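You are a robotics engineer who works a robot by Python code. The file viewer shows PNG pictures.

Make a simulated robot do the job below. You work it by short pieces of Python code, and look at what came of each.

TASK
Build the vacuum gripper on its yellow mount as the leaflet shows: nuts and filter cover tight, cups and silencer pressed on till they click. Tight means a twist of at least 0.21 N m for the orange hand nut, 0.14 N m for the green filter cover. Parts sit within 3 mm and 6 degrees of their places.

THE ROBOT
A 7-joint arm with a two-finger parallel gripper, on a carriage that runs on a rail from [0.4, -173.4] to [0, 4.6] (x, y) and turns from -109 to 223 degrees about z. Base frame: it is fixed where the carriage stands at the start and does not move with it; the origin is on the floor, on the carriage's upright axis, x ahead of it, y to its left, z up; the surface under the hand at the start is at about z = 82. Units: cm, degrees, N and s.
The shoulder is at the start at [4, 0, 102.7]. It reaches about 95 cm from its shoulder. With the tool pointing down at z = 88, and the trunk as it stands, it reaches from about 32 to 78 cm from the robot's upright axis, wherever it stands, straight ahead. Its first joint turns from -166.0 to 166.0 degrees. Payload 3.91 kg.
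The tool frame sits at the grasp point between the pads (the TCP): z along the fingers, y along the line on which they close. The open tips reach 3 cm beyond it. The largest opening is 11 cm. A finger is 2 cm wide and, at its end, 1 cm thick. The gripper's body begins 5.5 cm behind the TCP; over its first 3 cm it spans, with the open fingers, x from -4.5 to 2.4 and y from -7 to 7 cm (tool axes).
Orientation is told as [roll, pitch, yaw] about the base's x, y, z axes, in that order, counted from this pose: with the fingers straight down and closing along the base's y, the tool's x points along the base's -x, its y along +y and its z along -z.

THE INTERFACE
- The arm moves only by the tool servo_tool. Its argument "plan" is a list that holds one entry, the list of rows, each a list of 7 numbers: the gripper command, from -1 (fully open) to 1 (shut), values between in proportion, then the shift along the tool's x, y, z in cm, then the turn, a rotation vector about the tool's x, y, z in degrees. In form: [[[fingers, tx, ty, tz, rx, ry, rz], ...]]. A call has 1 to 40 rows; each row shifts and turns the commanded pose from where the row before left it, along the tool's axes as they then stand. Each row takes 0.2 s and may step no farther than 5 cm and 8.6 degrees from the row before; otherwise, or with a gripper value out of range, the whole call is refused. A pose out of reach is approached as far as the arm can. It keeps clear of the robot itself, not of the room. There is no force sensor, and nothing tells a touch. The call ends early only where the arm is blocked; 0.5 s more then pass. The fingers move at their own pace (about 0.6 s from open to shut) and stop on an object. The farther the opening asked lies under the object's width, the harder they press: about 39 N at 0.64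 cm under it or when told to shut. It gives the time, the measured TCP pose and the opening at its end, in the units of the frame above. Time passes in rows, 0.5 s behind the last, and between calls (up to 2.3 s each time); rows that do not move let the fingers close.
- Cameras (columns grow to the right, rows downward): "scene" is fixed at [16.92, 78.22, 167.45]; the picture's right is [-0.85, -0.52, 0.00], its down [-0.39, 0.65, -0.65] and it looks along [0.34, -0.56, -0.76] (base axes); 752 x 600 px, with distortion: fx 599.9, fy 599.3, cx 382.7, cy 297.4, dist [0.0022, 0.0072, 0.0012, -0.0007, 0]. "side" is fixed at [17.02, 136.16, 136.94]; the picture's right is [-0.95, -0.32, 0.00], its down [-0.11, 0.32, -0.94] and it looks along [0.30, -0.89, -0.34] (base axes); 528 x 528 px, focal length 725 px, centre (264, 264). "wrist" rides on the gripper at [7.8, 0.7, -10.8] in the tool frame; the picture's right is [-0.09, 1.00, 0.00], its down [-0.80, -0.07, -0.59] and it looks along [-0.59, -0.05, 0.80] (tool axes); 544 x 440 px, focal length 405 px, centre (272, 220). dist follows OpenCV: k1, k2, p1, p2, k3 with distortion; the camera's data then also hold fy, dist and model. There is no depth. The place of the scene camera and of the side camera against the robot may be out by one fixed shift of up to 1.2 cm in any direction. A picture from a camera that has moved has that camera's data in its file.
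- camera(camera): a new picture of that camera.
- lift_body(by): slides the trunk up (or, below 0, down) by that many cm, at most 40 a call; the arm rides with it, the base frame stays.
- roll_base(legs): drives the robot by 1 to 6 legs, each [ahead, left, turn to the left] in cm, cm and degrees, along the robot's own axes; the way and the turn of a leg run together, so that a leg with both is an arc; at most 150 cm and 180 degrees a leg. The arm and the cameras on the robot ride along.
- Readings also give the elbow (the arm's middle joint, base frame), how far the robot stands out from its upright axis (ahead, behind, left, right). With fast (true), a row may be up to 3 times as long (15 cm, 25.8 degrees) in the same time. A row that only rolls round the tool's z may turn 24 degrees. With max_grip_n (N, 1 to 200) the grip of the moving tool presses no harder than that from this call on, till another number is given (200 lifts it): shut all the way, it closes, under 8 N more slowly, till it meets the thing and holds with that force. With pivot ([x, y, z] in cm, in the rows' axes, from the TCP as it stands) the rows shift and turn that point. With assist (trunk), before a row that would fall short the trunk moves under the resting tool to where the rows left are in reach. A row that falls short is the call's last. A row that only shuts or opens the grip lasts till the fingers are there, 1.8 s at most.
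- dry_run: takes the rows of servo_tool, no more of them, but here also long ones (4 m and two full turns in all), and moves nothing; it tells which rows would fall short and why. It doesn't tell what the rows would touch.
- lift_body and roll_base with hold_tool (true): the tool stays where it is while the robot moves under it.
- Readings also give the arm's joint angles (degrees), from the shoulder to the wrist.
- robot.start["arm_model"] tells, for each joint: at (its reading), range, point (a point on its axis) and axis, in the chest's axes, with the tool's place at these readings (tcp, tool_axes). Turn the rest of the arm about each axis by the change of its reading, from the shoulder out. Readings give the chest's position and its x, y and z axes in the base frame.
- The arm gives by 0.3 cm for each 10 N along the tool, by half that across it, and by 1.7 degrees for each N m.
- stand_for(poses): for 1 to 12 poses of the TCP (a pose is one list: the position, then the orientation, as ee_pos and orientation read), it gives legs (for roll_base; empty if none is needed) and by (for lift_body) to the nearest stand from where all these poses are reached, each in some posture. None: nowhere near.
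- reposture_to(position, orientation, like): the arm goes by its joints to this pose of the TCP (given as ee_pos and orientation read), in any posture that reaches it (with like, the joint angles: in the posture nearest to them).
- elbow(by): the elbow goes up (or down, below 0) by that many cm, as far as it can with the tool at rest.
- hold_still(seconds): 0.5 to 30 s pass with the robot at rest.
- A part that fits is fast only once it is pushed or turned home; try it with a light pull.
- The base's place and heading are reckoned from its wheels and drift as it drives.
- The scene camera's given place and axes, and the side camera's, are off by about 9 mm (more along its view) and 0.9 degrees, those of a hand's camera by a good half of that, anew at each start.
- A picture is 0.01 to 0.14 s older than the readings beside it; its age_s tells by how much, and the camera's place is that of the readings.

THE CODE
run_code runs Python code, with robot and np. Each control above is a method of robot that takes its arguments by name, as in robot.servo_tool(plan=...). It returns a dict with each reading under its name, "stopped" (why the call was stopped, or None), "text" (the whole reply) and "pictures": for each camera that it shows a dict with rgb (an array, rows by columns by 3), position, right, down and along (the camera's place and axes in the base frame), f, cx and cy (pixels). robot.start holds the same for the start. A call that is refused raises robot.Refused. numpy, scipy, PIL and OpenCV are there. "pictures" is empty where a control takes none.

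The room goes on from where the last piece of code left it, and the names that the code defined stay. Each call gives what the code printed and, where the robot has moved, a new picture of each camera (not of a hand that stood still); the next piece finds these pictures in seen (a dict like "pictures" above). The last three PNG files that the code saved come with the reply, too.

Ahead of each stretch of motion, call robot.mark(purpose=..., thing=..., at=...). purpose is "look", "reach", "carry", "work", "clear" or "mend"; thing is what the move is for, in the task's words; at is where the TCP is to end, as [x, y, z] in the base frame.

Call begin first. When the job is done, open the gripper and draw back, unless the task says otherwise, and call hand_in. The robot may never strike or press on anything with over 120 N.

Request:
begin()

```text
The code runs in /workdir/runs/start0.
time: 0.0
ee_pos: [34.58, -29.6, 117.34]
orientation: [0.0, 0.0, 0.0]
width: 11.01
joint angles: [-66.6, -28.2, -85.2, 96.1, -28.1, 86.9, -16.3]
elbow: [0.49, -17.56, 136.42]
trunk travel left (down, up): [-47.2, 11.8]
robot x, y, heading: [-0.03, -0.14, 0.0]
stands out: [39.4, 20.9, 25.6, 194.4]
chest position: [-0.0, -0.03, 102.61]
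chest axes: [[1.0, 0.0, 0.0], [0.0, 1.0, 0.0], [0.0, 0.0, 1.0]]
at 0 s; pictures: scene, wrist, side
```

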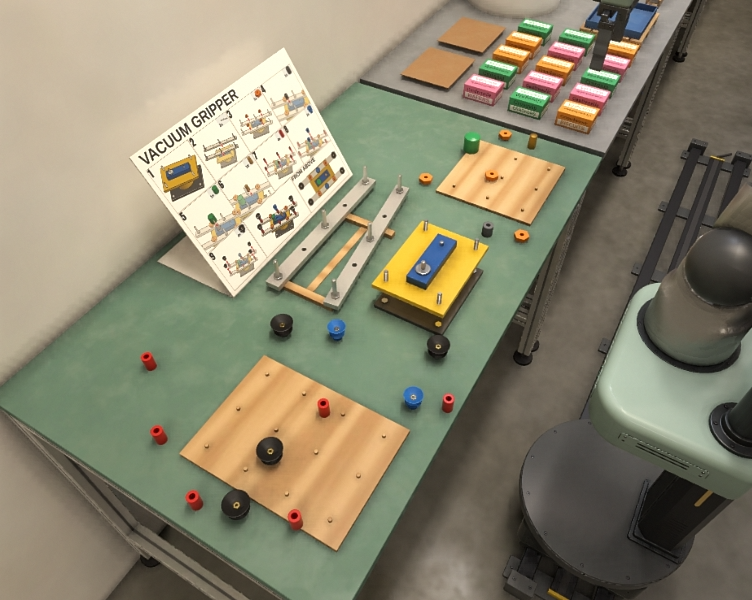

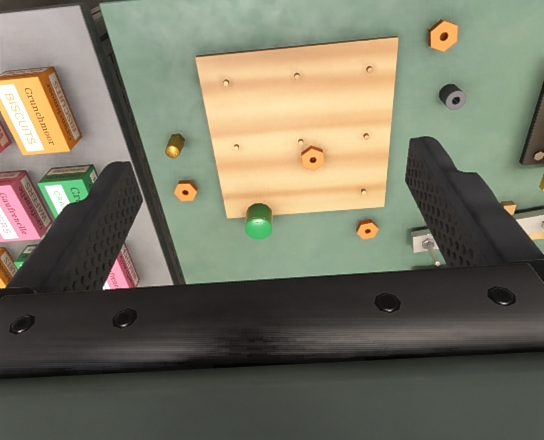

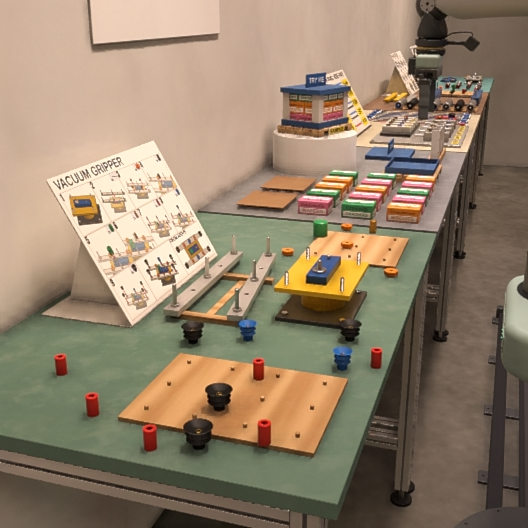

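```python
import cv2, numpy as np
from PIL import Image
print(robot.start.keys())
for k,v in robot.start.items():
    if k not in('pictures','text'): print(k,v)
for k,p in robot.start['pictures'].items():
    print(k,{a:b for a,b in p.items() if a!='rgb'})
def crop(p,box,s,name):
    im=p['rgb'] if isinstance(p,dict) else p
    c=im[box[1]:box[3],box[0]:box[2]]
    c=cv2.resize(c,None,fx=s,fy=s,interpolation=cv2.INTER_CUBIC)
    Image.fromarray(c).save(name)
S0=robot.start['pictures']
crop(S0['scene'],(120,40,370,310),5,'a.png')
crop(S0['side'],(40,130,230,335),6,'b.png')
crop(S0['scene'],(250,110,570,370),4,'c.png')
```

```text
dict_keys(['stopped', 'text', 'time', 'ee_pos', 'orientation', 'width', 'joint angles', 'elbow', 'trunk travel left (down, up)', 'robot x, y, heading', 'stands out', 'chest position', 'chest axes', 'pictures', 'arm_model'])
stopped None
time 0.0
ee_pos [34.58, -29.6, 117.34]
orientation [0.0, 0.0, 0.0]
width 11.01
joint angles [-66.6, -28.2, -85.2, 96.1, -28.1, 86.9, -16.3]
elbow [0.49, -17.56, 136.42]
trunk travel left (down, up) [-47.2, 11.8]
robot x, y, heading [-0.03, -0.14, 0.0]
stands out [39.4, 20.9, 25.6, 194.4]
chest position [-0.0, -0.03, 102.61]
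chest axes [[1.0, 0.0, 0.0], [0.0, 1.0, 0.0], [0.0, 0.0, 1.0]]
arm_model {'at': [-66.57, -28.19, -85.17, 96.07, -28.12, 86.9, -16.32], 'range': [[-164.0, 164.0], [-84.0, 118.0], [-147.0, 147.0], [2.0, 147.0], [-164.0, 164.0], [-115.0, 115.0], [-172.0, 172.0]], 'point': [[4.0, 0.0, -16.0], [4.0, 0.0, 0.0], [1.86, -4.94, 10.05], [0.43, -17.71, 33.64], [11.14, -22.7, 36.35], [34.6, -29.57, 35.04], [34.61, -29.57, 28.04]], 'axis': [[0.0, 0.0, -1.0], [-0.9176, 0.3976, 0.0], [-0.1878, -0.4335, 0.8814], [0.2719, 0.8393, 0.4708], [0.9584, -0.2804, -0.0536], [0.2808, 0.9598, 0.0001], [0.0005, 0.0, -1.0]], 'slides': [False, False, False, False, False, False, False], 'tcp': [34.61, -29.57, 14.54], 'tool_axes': [[-1.0, -0.0002, -0.0005], [-0.0002, 1.0, 0.0], [0.0005, 0.0, -1.0]]}
scene {'position': array([ 16.92,  78.22, 167.45]), 'right': array([-0.8546, -0.5192,  0.    ]), 'down': array([-0.3938,  0.6482, -0.6517]), 'along': array([ 0.3384, -0.557 , -0.7585]), 'f': 599.9, 'cx': 382.7, 'cy': 297.4, 'fy': 599.3, 'dist': array([ 0.0022,  0.0072,  0.0012, -0.0007,  0.    ]), 'model': 'radial', 'age_s': 0.029}
wrist {'position': array([ 26.82, -28.94, 128.08]), 'right': array([ 8.830e-02,  9.961e-01, -6.000e-04]), 'down': array([ 0.8001, -0.0705,  0.5957]), 'along': array([ 0.5933, -0.053 , -0.8032]), 'f': 404.8, 'cx': 272.0, 'cy': 220.0, 'age_s': 0.026}
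side {'position': array([ 17.02, 136.16, 136.94]), 'right': array([-0.9486, -0.3165,  0.    ]), 'down': array([-0.1072,  0.3213, -0.9409]), 'along': array([ 0.2978, -0.8925, -0.3388]), 'f': 725.3, 'cx': 264.0, 'cy': 264.0, 'age_s': 0.043}
at 0 s; pictures: a.png, b.png, c.png
```

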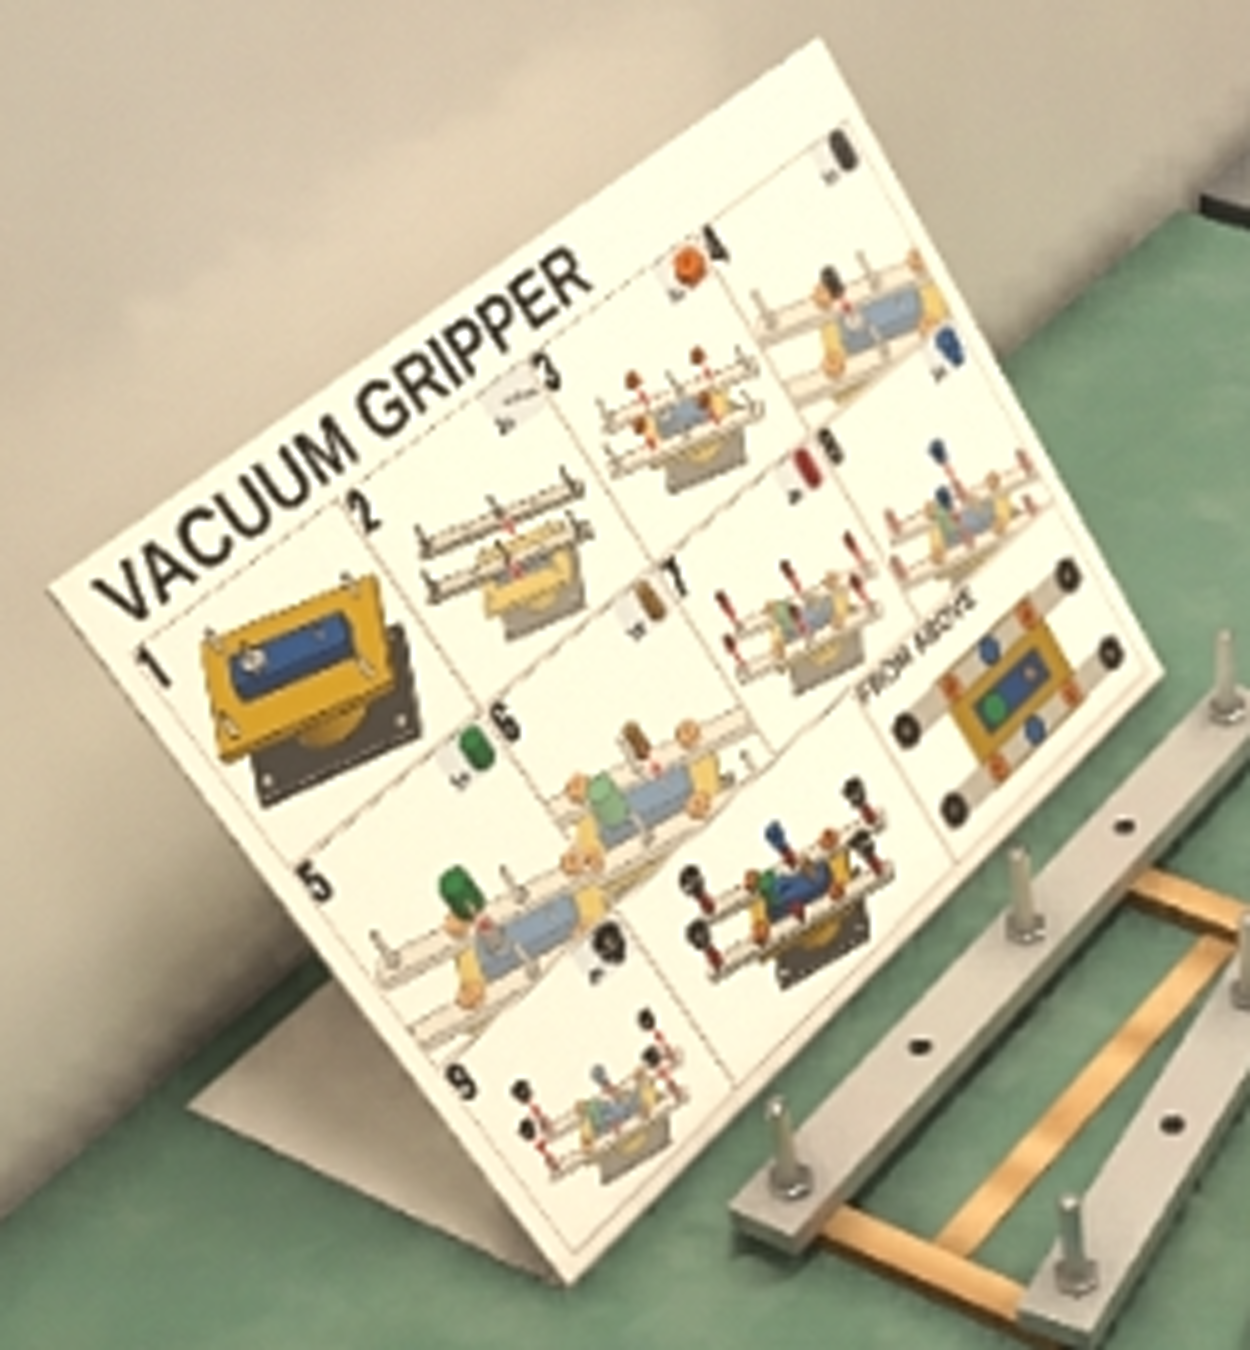

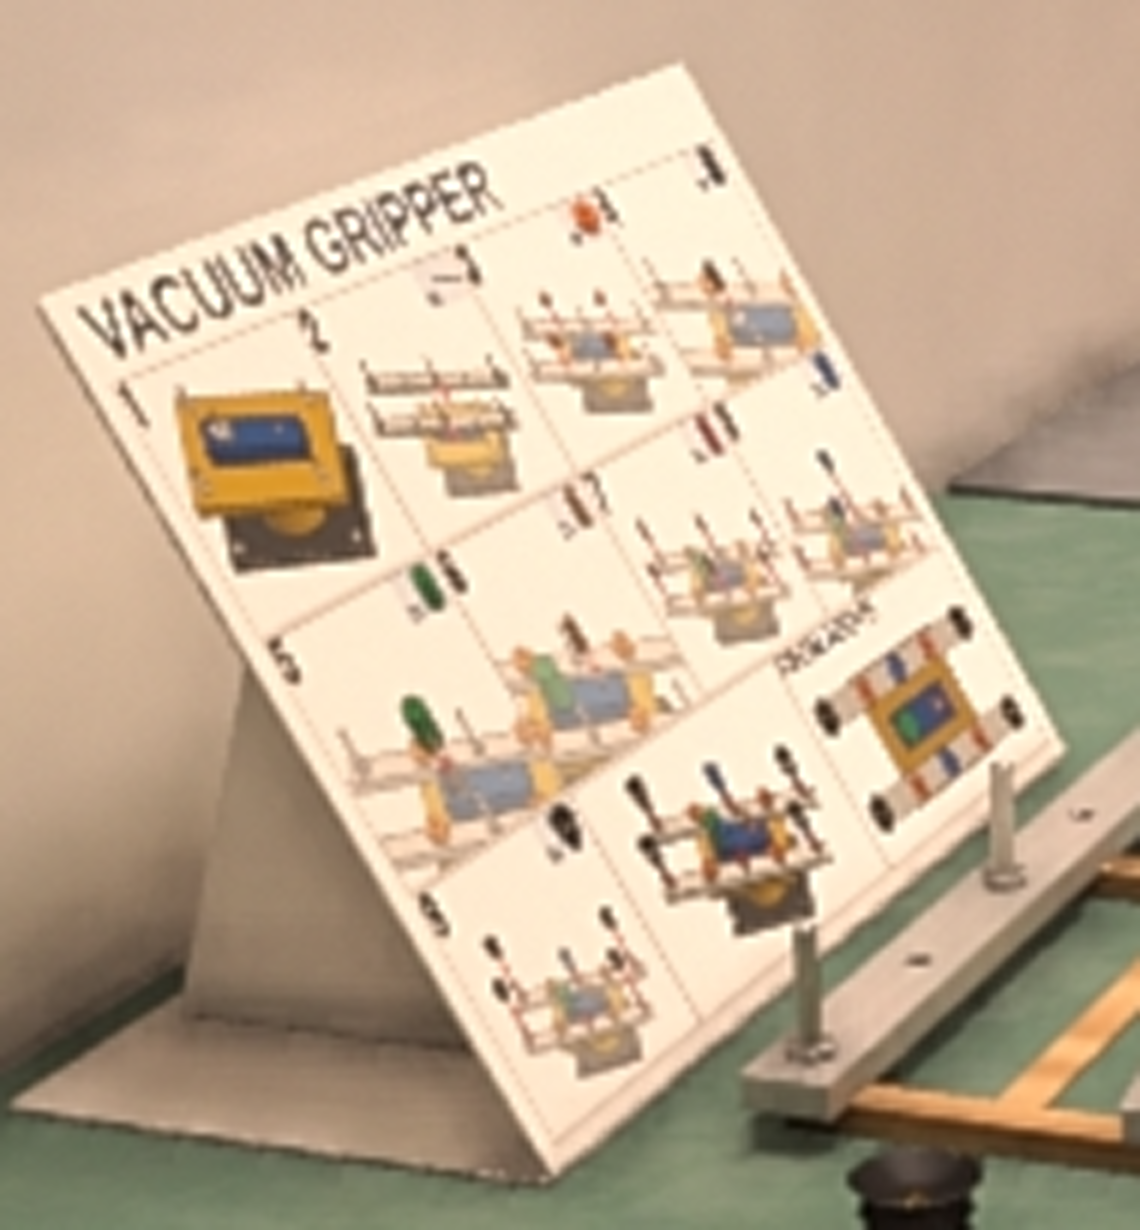

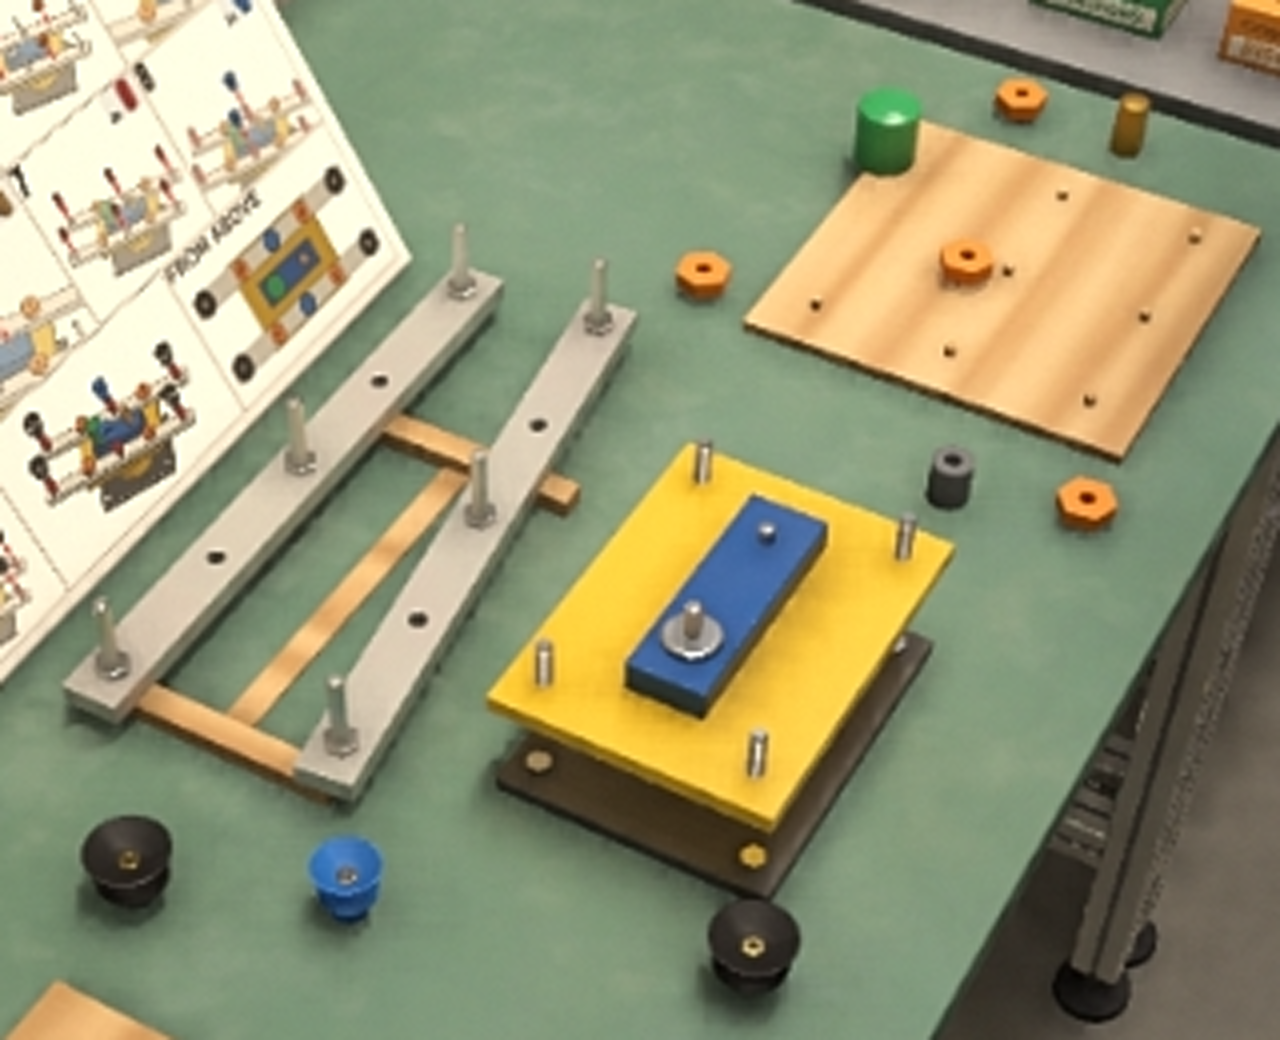

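```python
def avg(cam,n=8):
    ps=[robot.camera(camera=cam)['pictures'][cam] for _ in range(n)]
    p=dict(ps[-1]); p['f32']=np.mean([q['rgb'].astype(np.float32) for q in ps],0); p['rgb']=np.clip(p['f32']+.5,0,255).astype(np.uint8)
    return p
A0={c:avg(c,10) for c in('scene','side','wrist')}
src=np.float32([[120+48/5,40+585/5],[120+820/5,40+38/5],[120+1165/5,40+675/5],[120+570/5,40+1285/5]])-0.4
W,H=1600,1250
M=cv2.getPerspectiveTransform(src,np.float32([[0,0],[W,0],[W,H],[0,H]]))
im=cv2.warpPerspective(A0['scene']['rgb'],M,(W,H),flags=cv2.INTER_LANCZOS4)
Image.fromarray(im).save('a.png')
crop(A0['scene'],(120,290,480,560),4,'b.png')
crop(A0['side'],(30,200,430,470),4,'c.png')
print(robot.camera(camera='scene')['text'])
```

```text
taken
at 0 s; pictures: a.png, b.png, c.png
```

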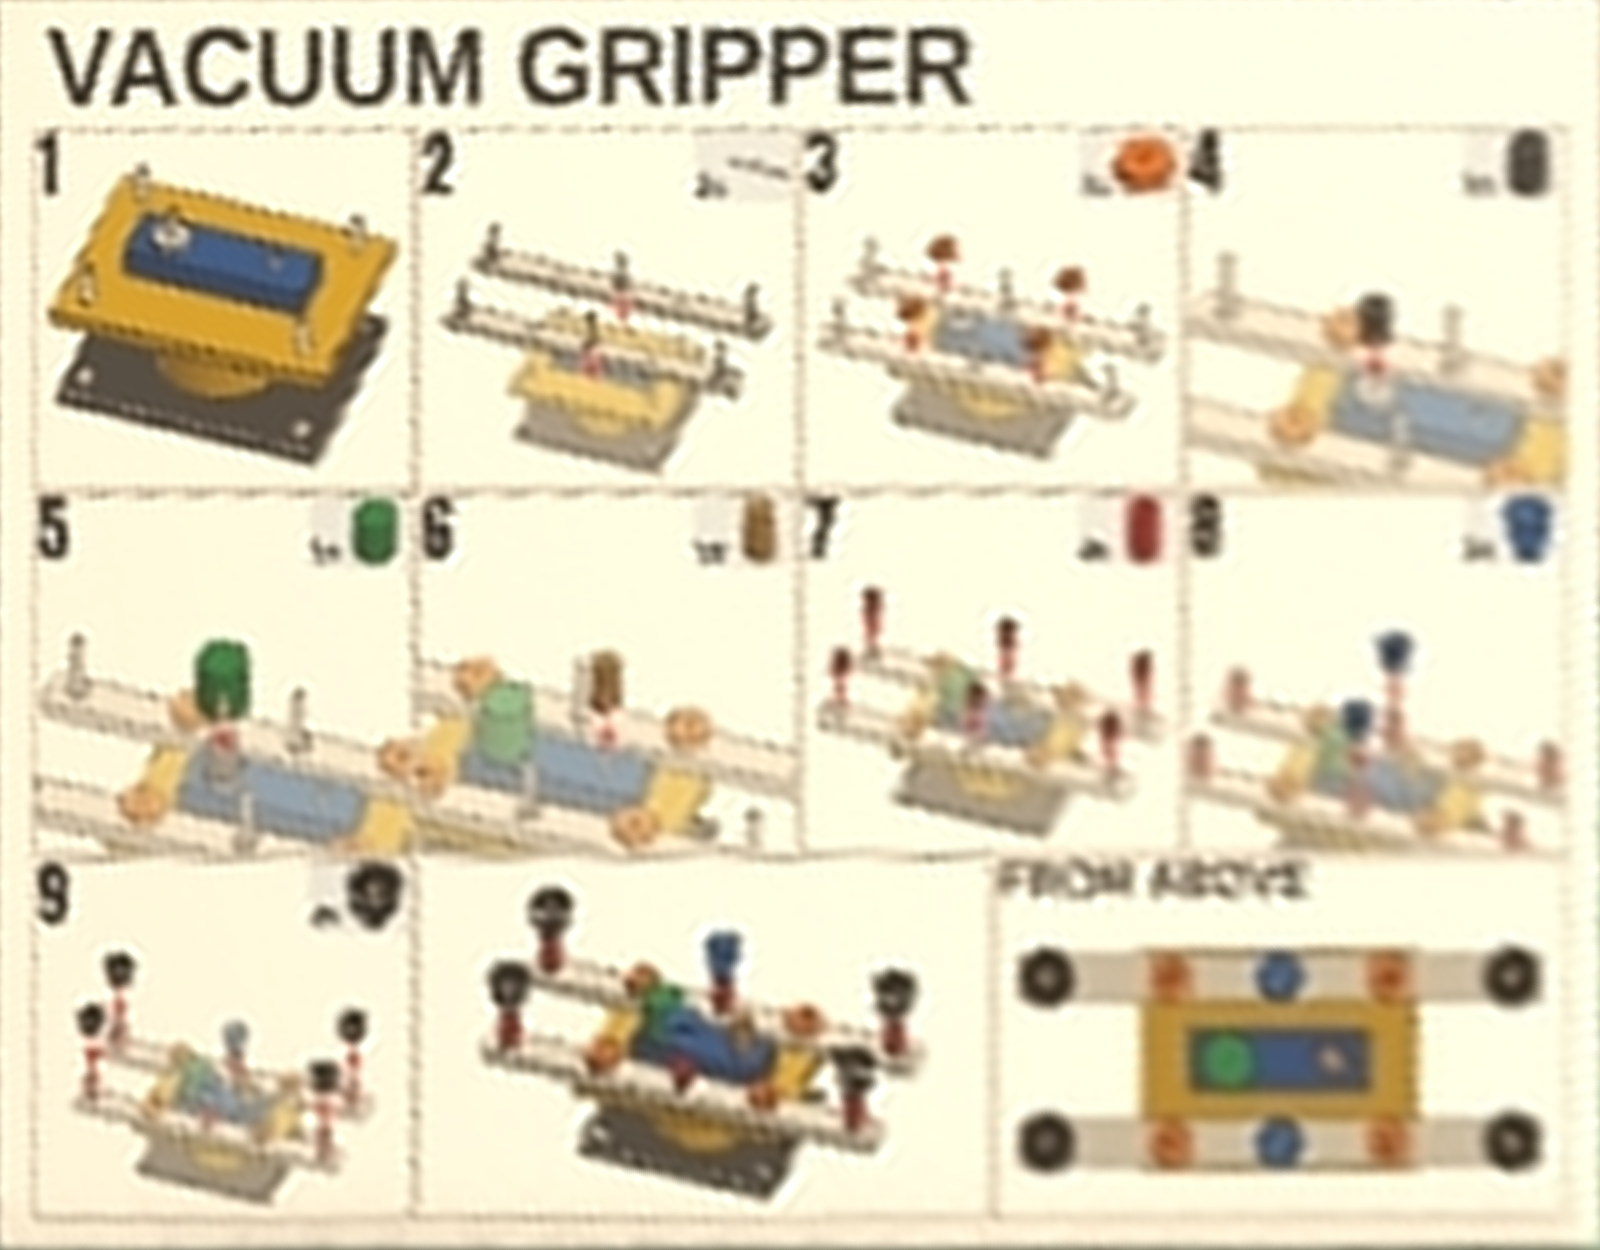

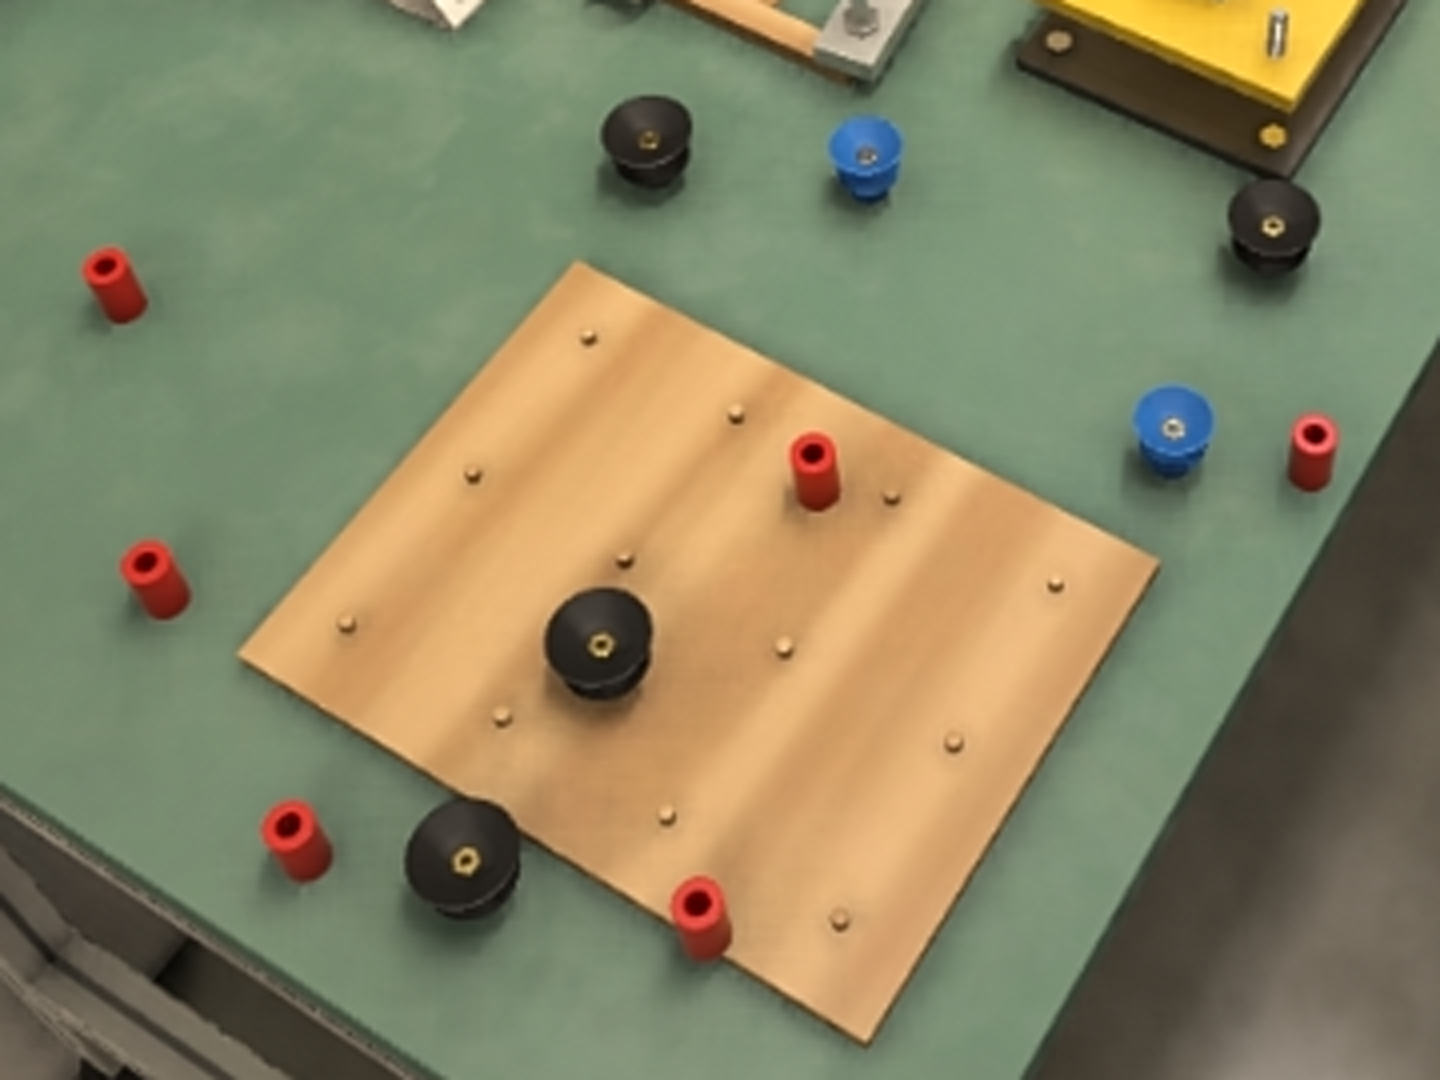

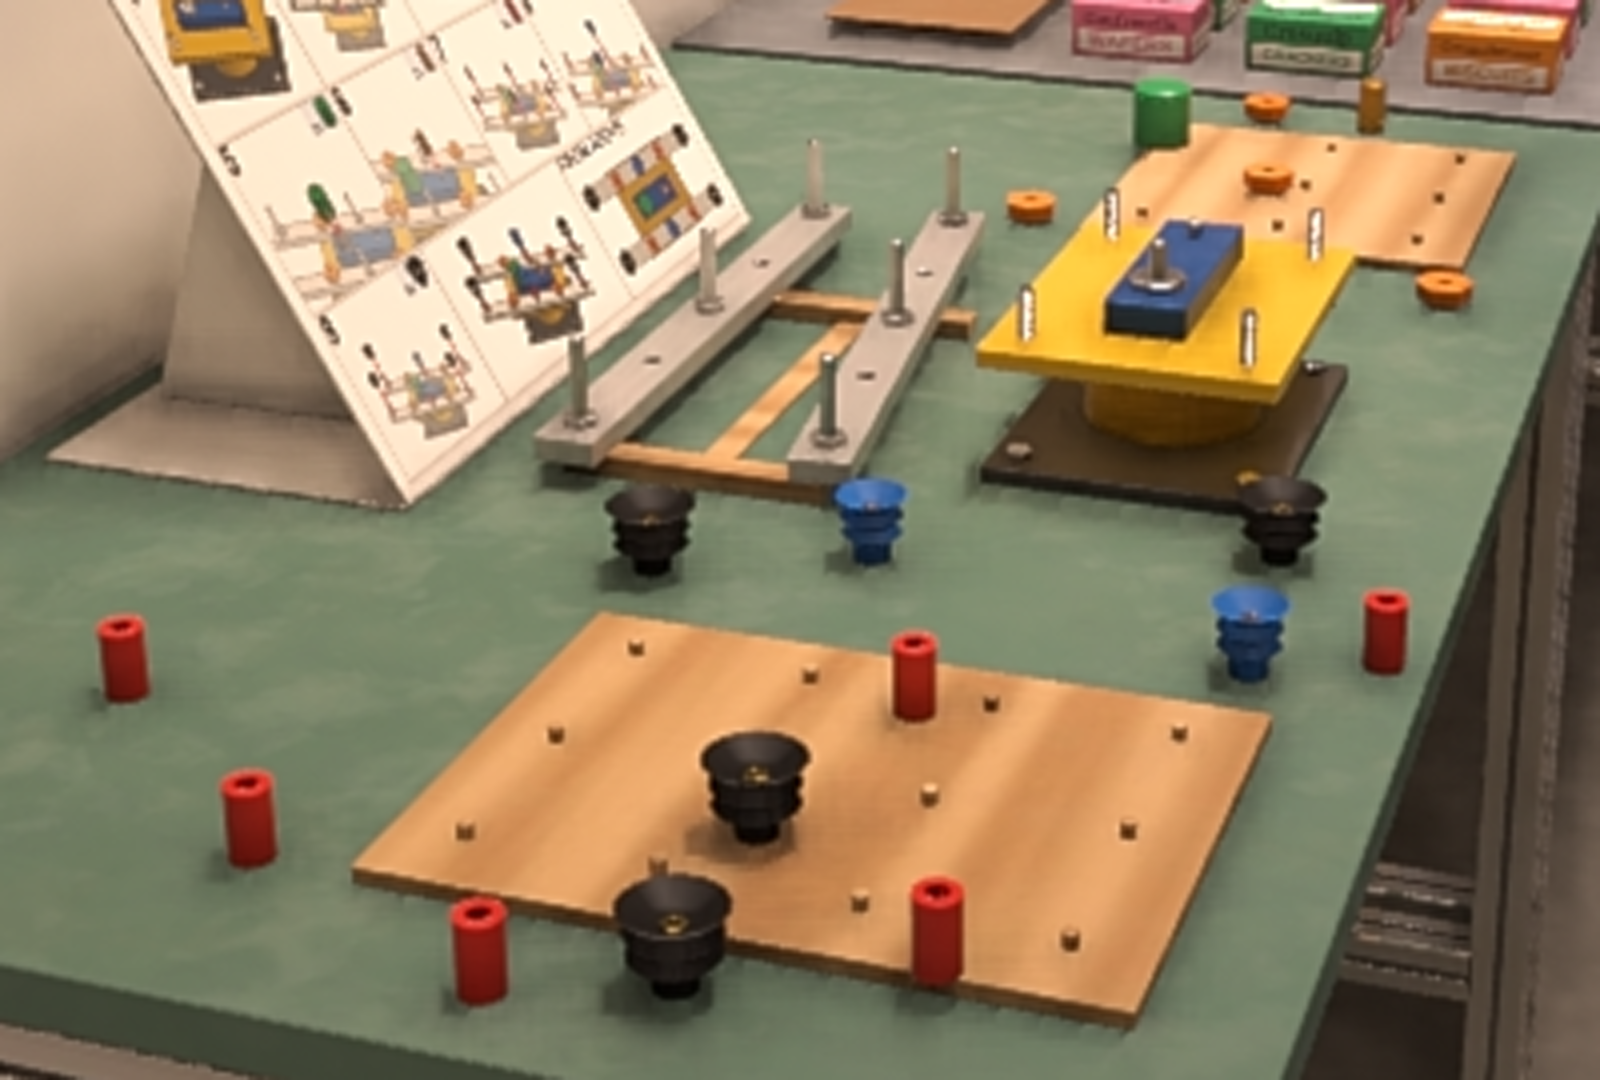

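```python
from scipy.spatial.transform import Rotation as Rot
from scipy.optimize import least_squares
np.set_printoptions(precision=2,suppress=True,linewidth=150)
def camR(p):
    R=np.array([p['right'],p['down'],p['along']],float); U,_,V=np.linalg.svd(R); return U@V
def proj(p,X):
    X=np.atleast_2d(X).astype(float); c=(X-p['position'])@camR(p).T
    x=c[:,0]/c[:,2]; y=c[:,1]/c[:,2]
    if 'dist' in p:
        k1,k2,p1,p2,k3=p['dist']; r=x*x+y*y; g=1+k1*r+k2*r*r+k3*r**3
        x,y=x*g+2*p1*x*y+p2*(r+2*x*x), y*g+p1*(r+2*y*y)+2*p2*x*y
    return np.c_[p['cx']+p['f']*x,p['cy']+p.get('fy',p['f'])*y]
def ray(p,uv):
    x=(uv[0]-p['cx'])/p['f']; y=(uv[1]-p['cy'])/p.get('fy',p['f'])
    if 'dist' in p:
        x0,y0=x,y; k1,k2,p1,p2,k3=p['dist']
        for _ in range(8):
            r=x*x+y*y; g=1+k1*r+k2*r*r+k3*r**3
            x,y=(x0-2*p1*x*y-p2*(r+2*x*x))/g,(y0-p1*(r+2*y*y)-2*p2*x*y)/g
    d=camR(p).T@np.array([x,y,1.]); return d/np.linalg.norm(d)
def onz(p,uv,z):
    d=ray(p,uv); return p['position']+d*(z-p['position'][2])/d[2]
def tri(obs):
    A=np.zeros((3,3));b=np.zeros(3)
    for p,uv in obs:
        d=ray(p,uv);P=np.eye(3)-np.outer(d,d);A+=P;b+=P@p['position']
    X=np.linalg.solve(A,b)
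    return X,[np.round(proj(p,X)[0]-uv,1) for p,uv in obs]
# continuous pixel coordinates (pixel centre at +0.5)
sc1=lambda u,v:np.array([250+u/4,110+v/4]); sc2=lambda u,v:np.array([120+u/4,290+v/4]); sd=lambda u,v:np.array([30+u/4,200+v/4])
PTS={
'sA':(sc1(543,645),sd(1026,288)),'sB':(sc1(757,735),sd(1249,312)),'sC':(sc1(906,518),sd(1316,210)),'sD':(sc1(704,443),sd(1112,190)),
'sAb':(sc1(544,680),sd(1027,336)),'sBb':(sc1(756,771),sd(1248,362)),'sCb':(sc1(904,554),sd(1315,256)),'sDb':(sc1(703,479),sd(1112,235)),
'spin':(sc1(693,605),sd(1159,242)),'nip':(sc1(766,527),sd(1194,221)),
'b1h1':(sc1(216,557),sd(652,359)),'b1h2':(sc1(379,381),sd(762,262)),'b2h1':(sc1(417,620),sd(866,376)),'b2h2':(sc1(538,425),sd(924,271)),
'b1s1':(sc1(102,601),sd(577,338)),'b1s2':(sc1(295,401),sd(707,230)),'b1s3':(sc1(459,228),sd(814,141)),
'b2s1':(sc1(335,680),sd(828,356)),'b2s2':(sc1(478,453),sd(897,241)),'b2s3':(sc1(599,262),sd(953,148)),
'n1':(sc1(703,268),sd(1031,199)),'n2':(sc1(967,255),sd(1268,172)),'n3':(sc1(1021,93),sd(1267,100)),'n4':(sc1(1087,497),sd(1445,281)),
'cover':(sc1(888,108),sd(1162,86)),'sil':(sc1(1134,102),sd(1372,83)),
'r1':(sc2(104,265),sd(121,624)),'r2':(sc2(145,562),sd(247,781)),'r3':(sc2(288,823),sd(478,910)),'r4':(sc2(698,903),sd(937,890)),'r5':(sc2(813,452),sd(914,641)),'r6':(sc2(1315,433),sd(1387,599)),
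'k1':(sc2(647,133),sd(650,499)),'k2':(sc2(1274,218),sd(1282,492)),'k3':(sc2(598,636),sd(755,754)),'k4':(sc2(462,852),sd(673,903)),
'u1':(sc2(866,150),sd(870,492)),'u2':(sc2(1173,420),sd(1250,602)),
'bd1':(sc2(578,261),sd(603,612)),'bd2':(sc2(1160,564),sd(1271,716)),'bd3':(sc2(868,1041),sd(1135,1015)),'bd4':(sc2(237,654),sd(353,872)),
'y1':(sc1(487,697),sd(978,349)),'y2':(sc1(772,820),sd(1277,386)),'y3':(sc1(954,546),sd(1356,256)),
'bd5':(sc1(1261,231),sd(1516,152)),'bd6':(sc1(1121,455),sd(1463,266)),
'lf1':(np.array([120+48/5,40+585/5]),np.array([40+38/6,130+298/6])),'lf2':(np.array([120+820/5,40+38/5]),np.array([40+683/6,130+62/6])),
'lf3':(np.array([120+1165/5,40+675/5]),np.array([40+1067/6,130+748/6])),'lf4':(np.array([120+570/5,40+1285/5]),np.array([40+555/6,130+1178/6])),
}
P0={}
for k,(a,b) in PTS.items():
    X,e=tri([(A0['scene'],a),(A0['side'],b)]); P0[k]=X; print(k,X,e)
crop(A0['wrist'],(150,10,544,280),4,'a.png')
```

```text
sA [53.23 16.39 90.58] [array([3.1, 1.7]), array([-3.1, -1.2])]
sB [42.84 16.07 90.49] [array([3.1, 1.6]), array([-3.2, -1. ])]
sC [43.05  0.63 90.35] [array([3.6, 1.9]), array([-3.6, -1.1])]
sD [53.39  1.15 90.51] [array([3.4, 1.9]), array([-3.4, -1.3])]
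sAb [53.22 16.26 88.17] [array([3.2, 1.7]), array([-3.2, -1.2])]
sBb [42.8 15.9 88. ] [array([2.9, 1.5]), array([-3. , -0.9])]
sCb [43.01  0.3  87.8 ] [array([3.4, 1.7]), array([-3.4, -1. ])]
sDb [53.4   0.93 88.02] [array([3.4, 1.9]), array([-3.4, -1.3])]
spin [48.15 12.02 91.93] [array([3.4, 1.9]), array([-3.4, -1.2])]
nip [48.24  4.72 90.56] [array([3.4, 1.8]), array([-3.4, -1.2])]
b1h1 [73.19 14.24 83.81] [array([3.2, 1.8]), array([-3.2, -1.6])]
b1h2 [73.53 -0.95 83.72] [array([3.5, 2.1]), array([-3.6, -1.7])]
b2h1 [62.57 12.49 83.56] [array([3.1, 1.8]), array([-3.3, -1.4])]
b2h2 [64.71 -2.48 83.63] [array([3.3, 1.9]), array([-3.3, -1.4])]
b1s1 [73.17 22.47 87.99] [array([3.2, 1.9]), array([-3.2, -1.6])]
b1s2 [73.4   6.54 88.03] [array([3.4, 2. ]), array([-3.4, -1.7])]
b1s3 [73.7  -9.38 88.09] [array([3.7, 2.3]), array([-3.7, -1.8])]
b2s1 [61.29 20.95 87.97] [array([3.2, 1.8]), array([-3.2, -1.4])]
b2s2 [63.63  4.98 87.97] [array([3.5, 2. ]), array([-3.5, -1.5])]
b2s3 [ 65.97 -10.96  87.93] [array([3.7, 2.2]), array([-3.7, -1.6])]
n1 [ 64.14 -19.88  82.27] [array([3.9, 2.3]), array([-3.9, -1.6])]
n2 [ 51.78 -28.44  82.52] [array([4. , 2.2]), array([-4.1, -1.4])]
n3 [ 55.69 -45.48  81.91] [array([4.3, 2.3]), array([-4.3, -1.5])]
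n4 [ 38.59 -14.15  81.92] [array([3.7, 1.8]), array([-3.7, -1. ])]
cover [ 60.18 -34.98  85.4 ] [array([4.1, 2.3]), array([-4.1, -1.6])]
sil [ 48.8  -45.75  83.59] [array([4.3, 2.2]), array([-4.2, -1.3])]
r1 [80.28 49.16 84.87] [array([2.6, 1.3]), array([-2.6, -1.4])]
r2 [69.03 58.24 84.8 ] [array([1.9, 0.9]), array([-2., -1.])]
r3 [57.44 63.03 84.68] [array([1.4, 0.7]), array([-1.5, -0.7])]
r4 [43.24 57.95 85.2 ] [array([1. , 0.6]), array([-1.2, -0.4])]
r5 [49.9  41.31 85.13] [array([1.9, 1. ]), array([-2.1, -0.8])]
r6 [33.64 29.64 83.95] [array([2.2, 1.2]), array([-2.4, -0.6])]
k1 [65.24 31.87 84.89] [array([2.3, 1.2]), array([-2.4, -1.1])]
k2 [39.85 21.28 84.25] [array([2.5, 1.3]), array([-2.6, -0.8])]
k3 [52.15 51.97 85.49] [array([1.6, 0.8]), array([-1.7, -0.7])]
k4 [51.51 60.66 84.7 ] [array([1.2, 0.6]), array([-1.4, -0.6])]
u1 [56.75 27.45 84.51] [array([2.2, 1.2]), array([-2.3, -0.9])]
u2 [38.73 32.23 84.25] [array([2.1, 1.1]), array([-2.3, -0.7])]
bd1 [65.02 37.51 82.23] [array([2.5, 1.3]), array([-2.6, -1.2])]
bd2 [36.68 36.88 81.82] [array([1.7, 0.9]), array([-1.9, -0.5])]
bd3 [36.46 57.93 81.84] [array([0.9, 0.5]), array([-1.1, -0.3])]
bd4 [64.84 58.61 82.13] [array([2.1, 1. ]), array([-2.2, -1. ])]
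y1 [54.89 18.4  88.12] [array([3.1, 1.7]), array([-3.2, -1.3])]
y2 [41.03 17.8  87.78] [array([2.9, 1.5]), array([-3. , -0.9])]
y3 [41.38 -2.01 87.2 ] [array([3.5, 1.8]), array([-3.5, -1. ])]
bd5 [ 38.62 -41.05  81.24] [array([4.3, 2. ]), array([-4.3, -1.1])]
bd6 [ 38.39 -18.82  81.23] [array([4.1, 2. ]), array([-4.1, -1.1])]
lf1 [ 92.95  30.55 108.34] [array([4.3, 2.7]), array([-3.6, -2.6])]
lf2 [ 93.47 -11.33 108.27] [array([4.6, 3.5]), array([-4. , -2.8])]
lf3 [ 78.81 -12.25  81.98] [array([3.6, 2.2]), array([-3.7, -1.8])]
lf4 [78.26 29.86 81.93] [array([3. , 1.7]), array([-3.1, -1.6])]
at 0 s; pictures: a.png
```

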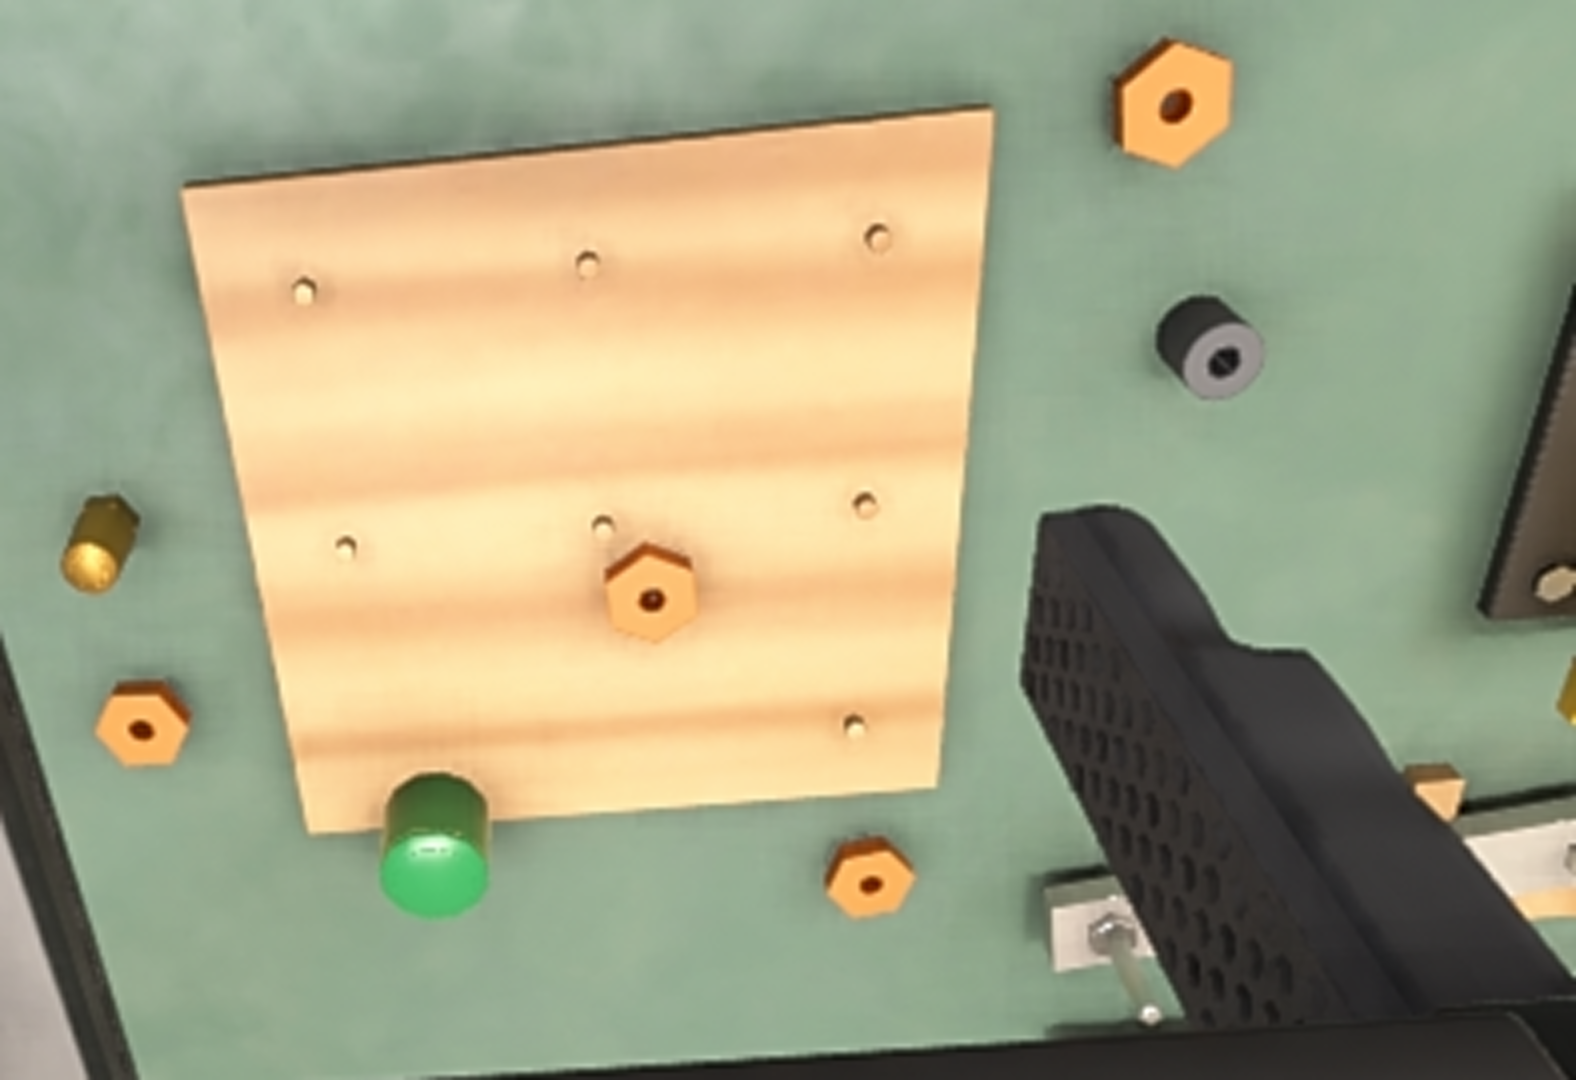

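```python
R0=np.diag([-1.,1,-1])
def Rof(o): return Rot.from_euler('xyz',o,degrees=True).as_matrix()@R0
def oof(R): return Rot.from_matrix(R@R0.T).as_euler('xyz',degrees=True)
w=A0['wrist']; Rt=Rof(robot.start['orientation']); pt=np.array(robot.start['ee_pos'])
print('mount',Rt.T@(w['position']-pt), camR(w)@Rt)
for y in(-5.5,5.5):
    for x in(1,-1):
        print(x,y,proj(w,pt+Rt@np.array([x,y,3])))
def zoom(p,c,h,s,name=None,marks=None,gain=1,step=10):
    x0=int(round(c[0]))-h[0];y0=int(round(c[1]))-h[1]
    src=p['f32'] if 'f32' in p else p['rgb'].astype(np.float32)
    M=np.float32([[s,0,(0.5-x0)*s-0.5],[0,s,(0.5-y0)*s-0.5]])
    im=cv2.warpAffine(src,M,(2*h[0]*s,2*h[1]*s),flags=cv2.INTER_CUBIC)
    if gain!=1: im=255*(np.clip(im,0,255)/255)**(1/gain)
    im=np.clip(im,0,255).astype(np.uint8).copy()
    for x in range((x0//step+1)*step,x0+2*h[0],step):
        cv2.line(im,((x-x0)*s,0),((x-x0)*s,8),(255,0,255),1); cv2.putText(im,str(x),((x-x0)*s-12,20),0,0.4,(255,0,255),1)
    for y in range((y0//step+1)*step,y0+2*h[1],step):
        cv2.line(im,(0,(y-y0)*s),(8,(y-y0)*s),(255,0,255),1); cv2.putText(im,str(y),(10,(y-y0)*s+4),0,0.4,(255,0,255),1)
    if marks is not None:
        for m in np.atleast_2d(marks):
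            if np.all(np.abs(m)<5000): cv2.circle(im,(int(round(((m[0]-x0)*s-.5)*16)),int(round(((m[1]-y0)*s-.5)*16))),20,(0,255,255),-1,cv2.LINE_AA,4)
    if name: Image.fromarray(im).save(name)
    return im
a=zoom(w,(110,215),(60,70),6,gain=2);b=zoom(w,(450,195),(60,70),6,gain=2)
Image.fromarray(np.hstack([a,b])).save('a.png')
a=zoom(A0['side'],(440,70),(50,70),7,gain=1.8);b=zoom(A0['scene'],(610,70),(40,70),7,gain=1.8)
Image.fromarray(np.hstack([a,b])).save('b.png')
for P in ([63.6,5,86,0,0,90],[73.4,6.5,86,0,0,90],[43,8,91,0,0,90],[55.7,-45.5,84.5,0,0,0],[51.5,60.7,86,0,0,0],[57.4,63,86,0,0,0],[69,58.2,86,0,0,0],[80.3,49.2,86,0,0,0]):
    print(P,robot.stand_for(poses=[P])['text'])
```

```text
mount [  7.76   0.66 -10.74] [[-0.09  1.    0.  ]
 [-0.8  -0.07 -0.6 ]
 [-0.59 -0.05  0.8 ]]
1 -5.5 [[126.36 158.35]]
-1 -5.5 [[141.11 201.88]]
1 5.5 [[420.5  134.68]]
-1 5.5 [[413.94 181.56]]
[63.6, 5, 86, 0, 0, 90] legs: []
by: 0.0
[73.4, 6.5, 86, 0, 0, 90] legs: []
by: 0.0
[43, 8, 91, 0, 0, 90] legs: []
by: 0.0
[55.7, -45.5, 84.5, 0, 0, 0] legs: [[0.03, -15.08, 0.0]]
by: 0.0
[51.5, 60.7, 86, 0, 0, 0] legs: None
by: None
[57.4, 63, 86, 0, 0, 0] legs: None
by: None
[69, 58.2, 86, 0, 0, 0] legs: None
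by: None
[80.3, 49.2, 86, 0, 0, 0] legs: None
by: None
at 0 s; pictures: scene, wrist, side, a.png, b.png
```

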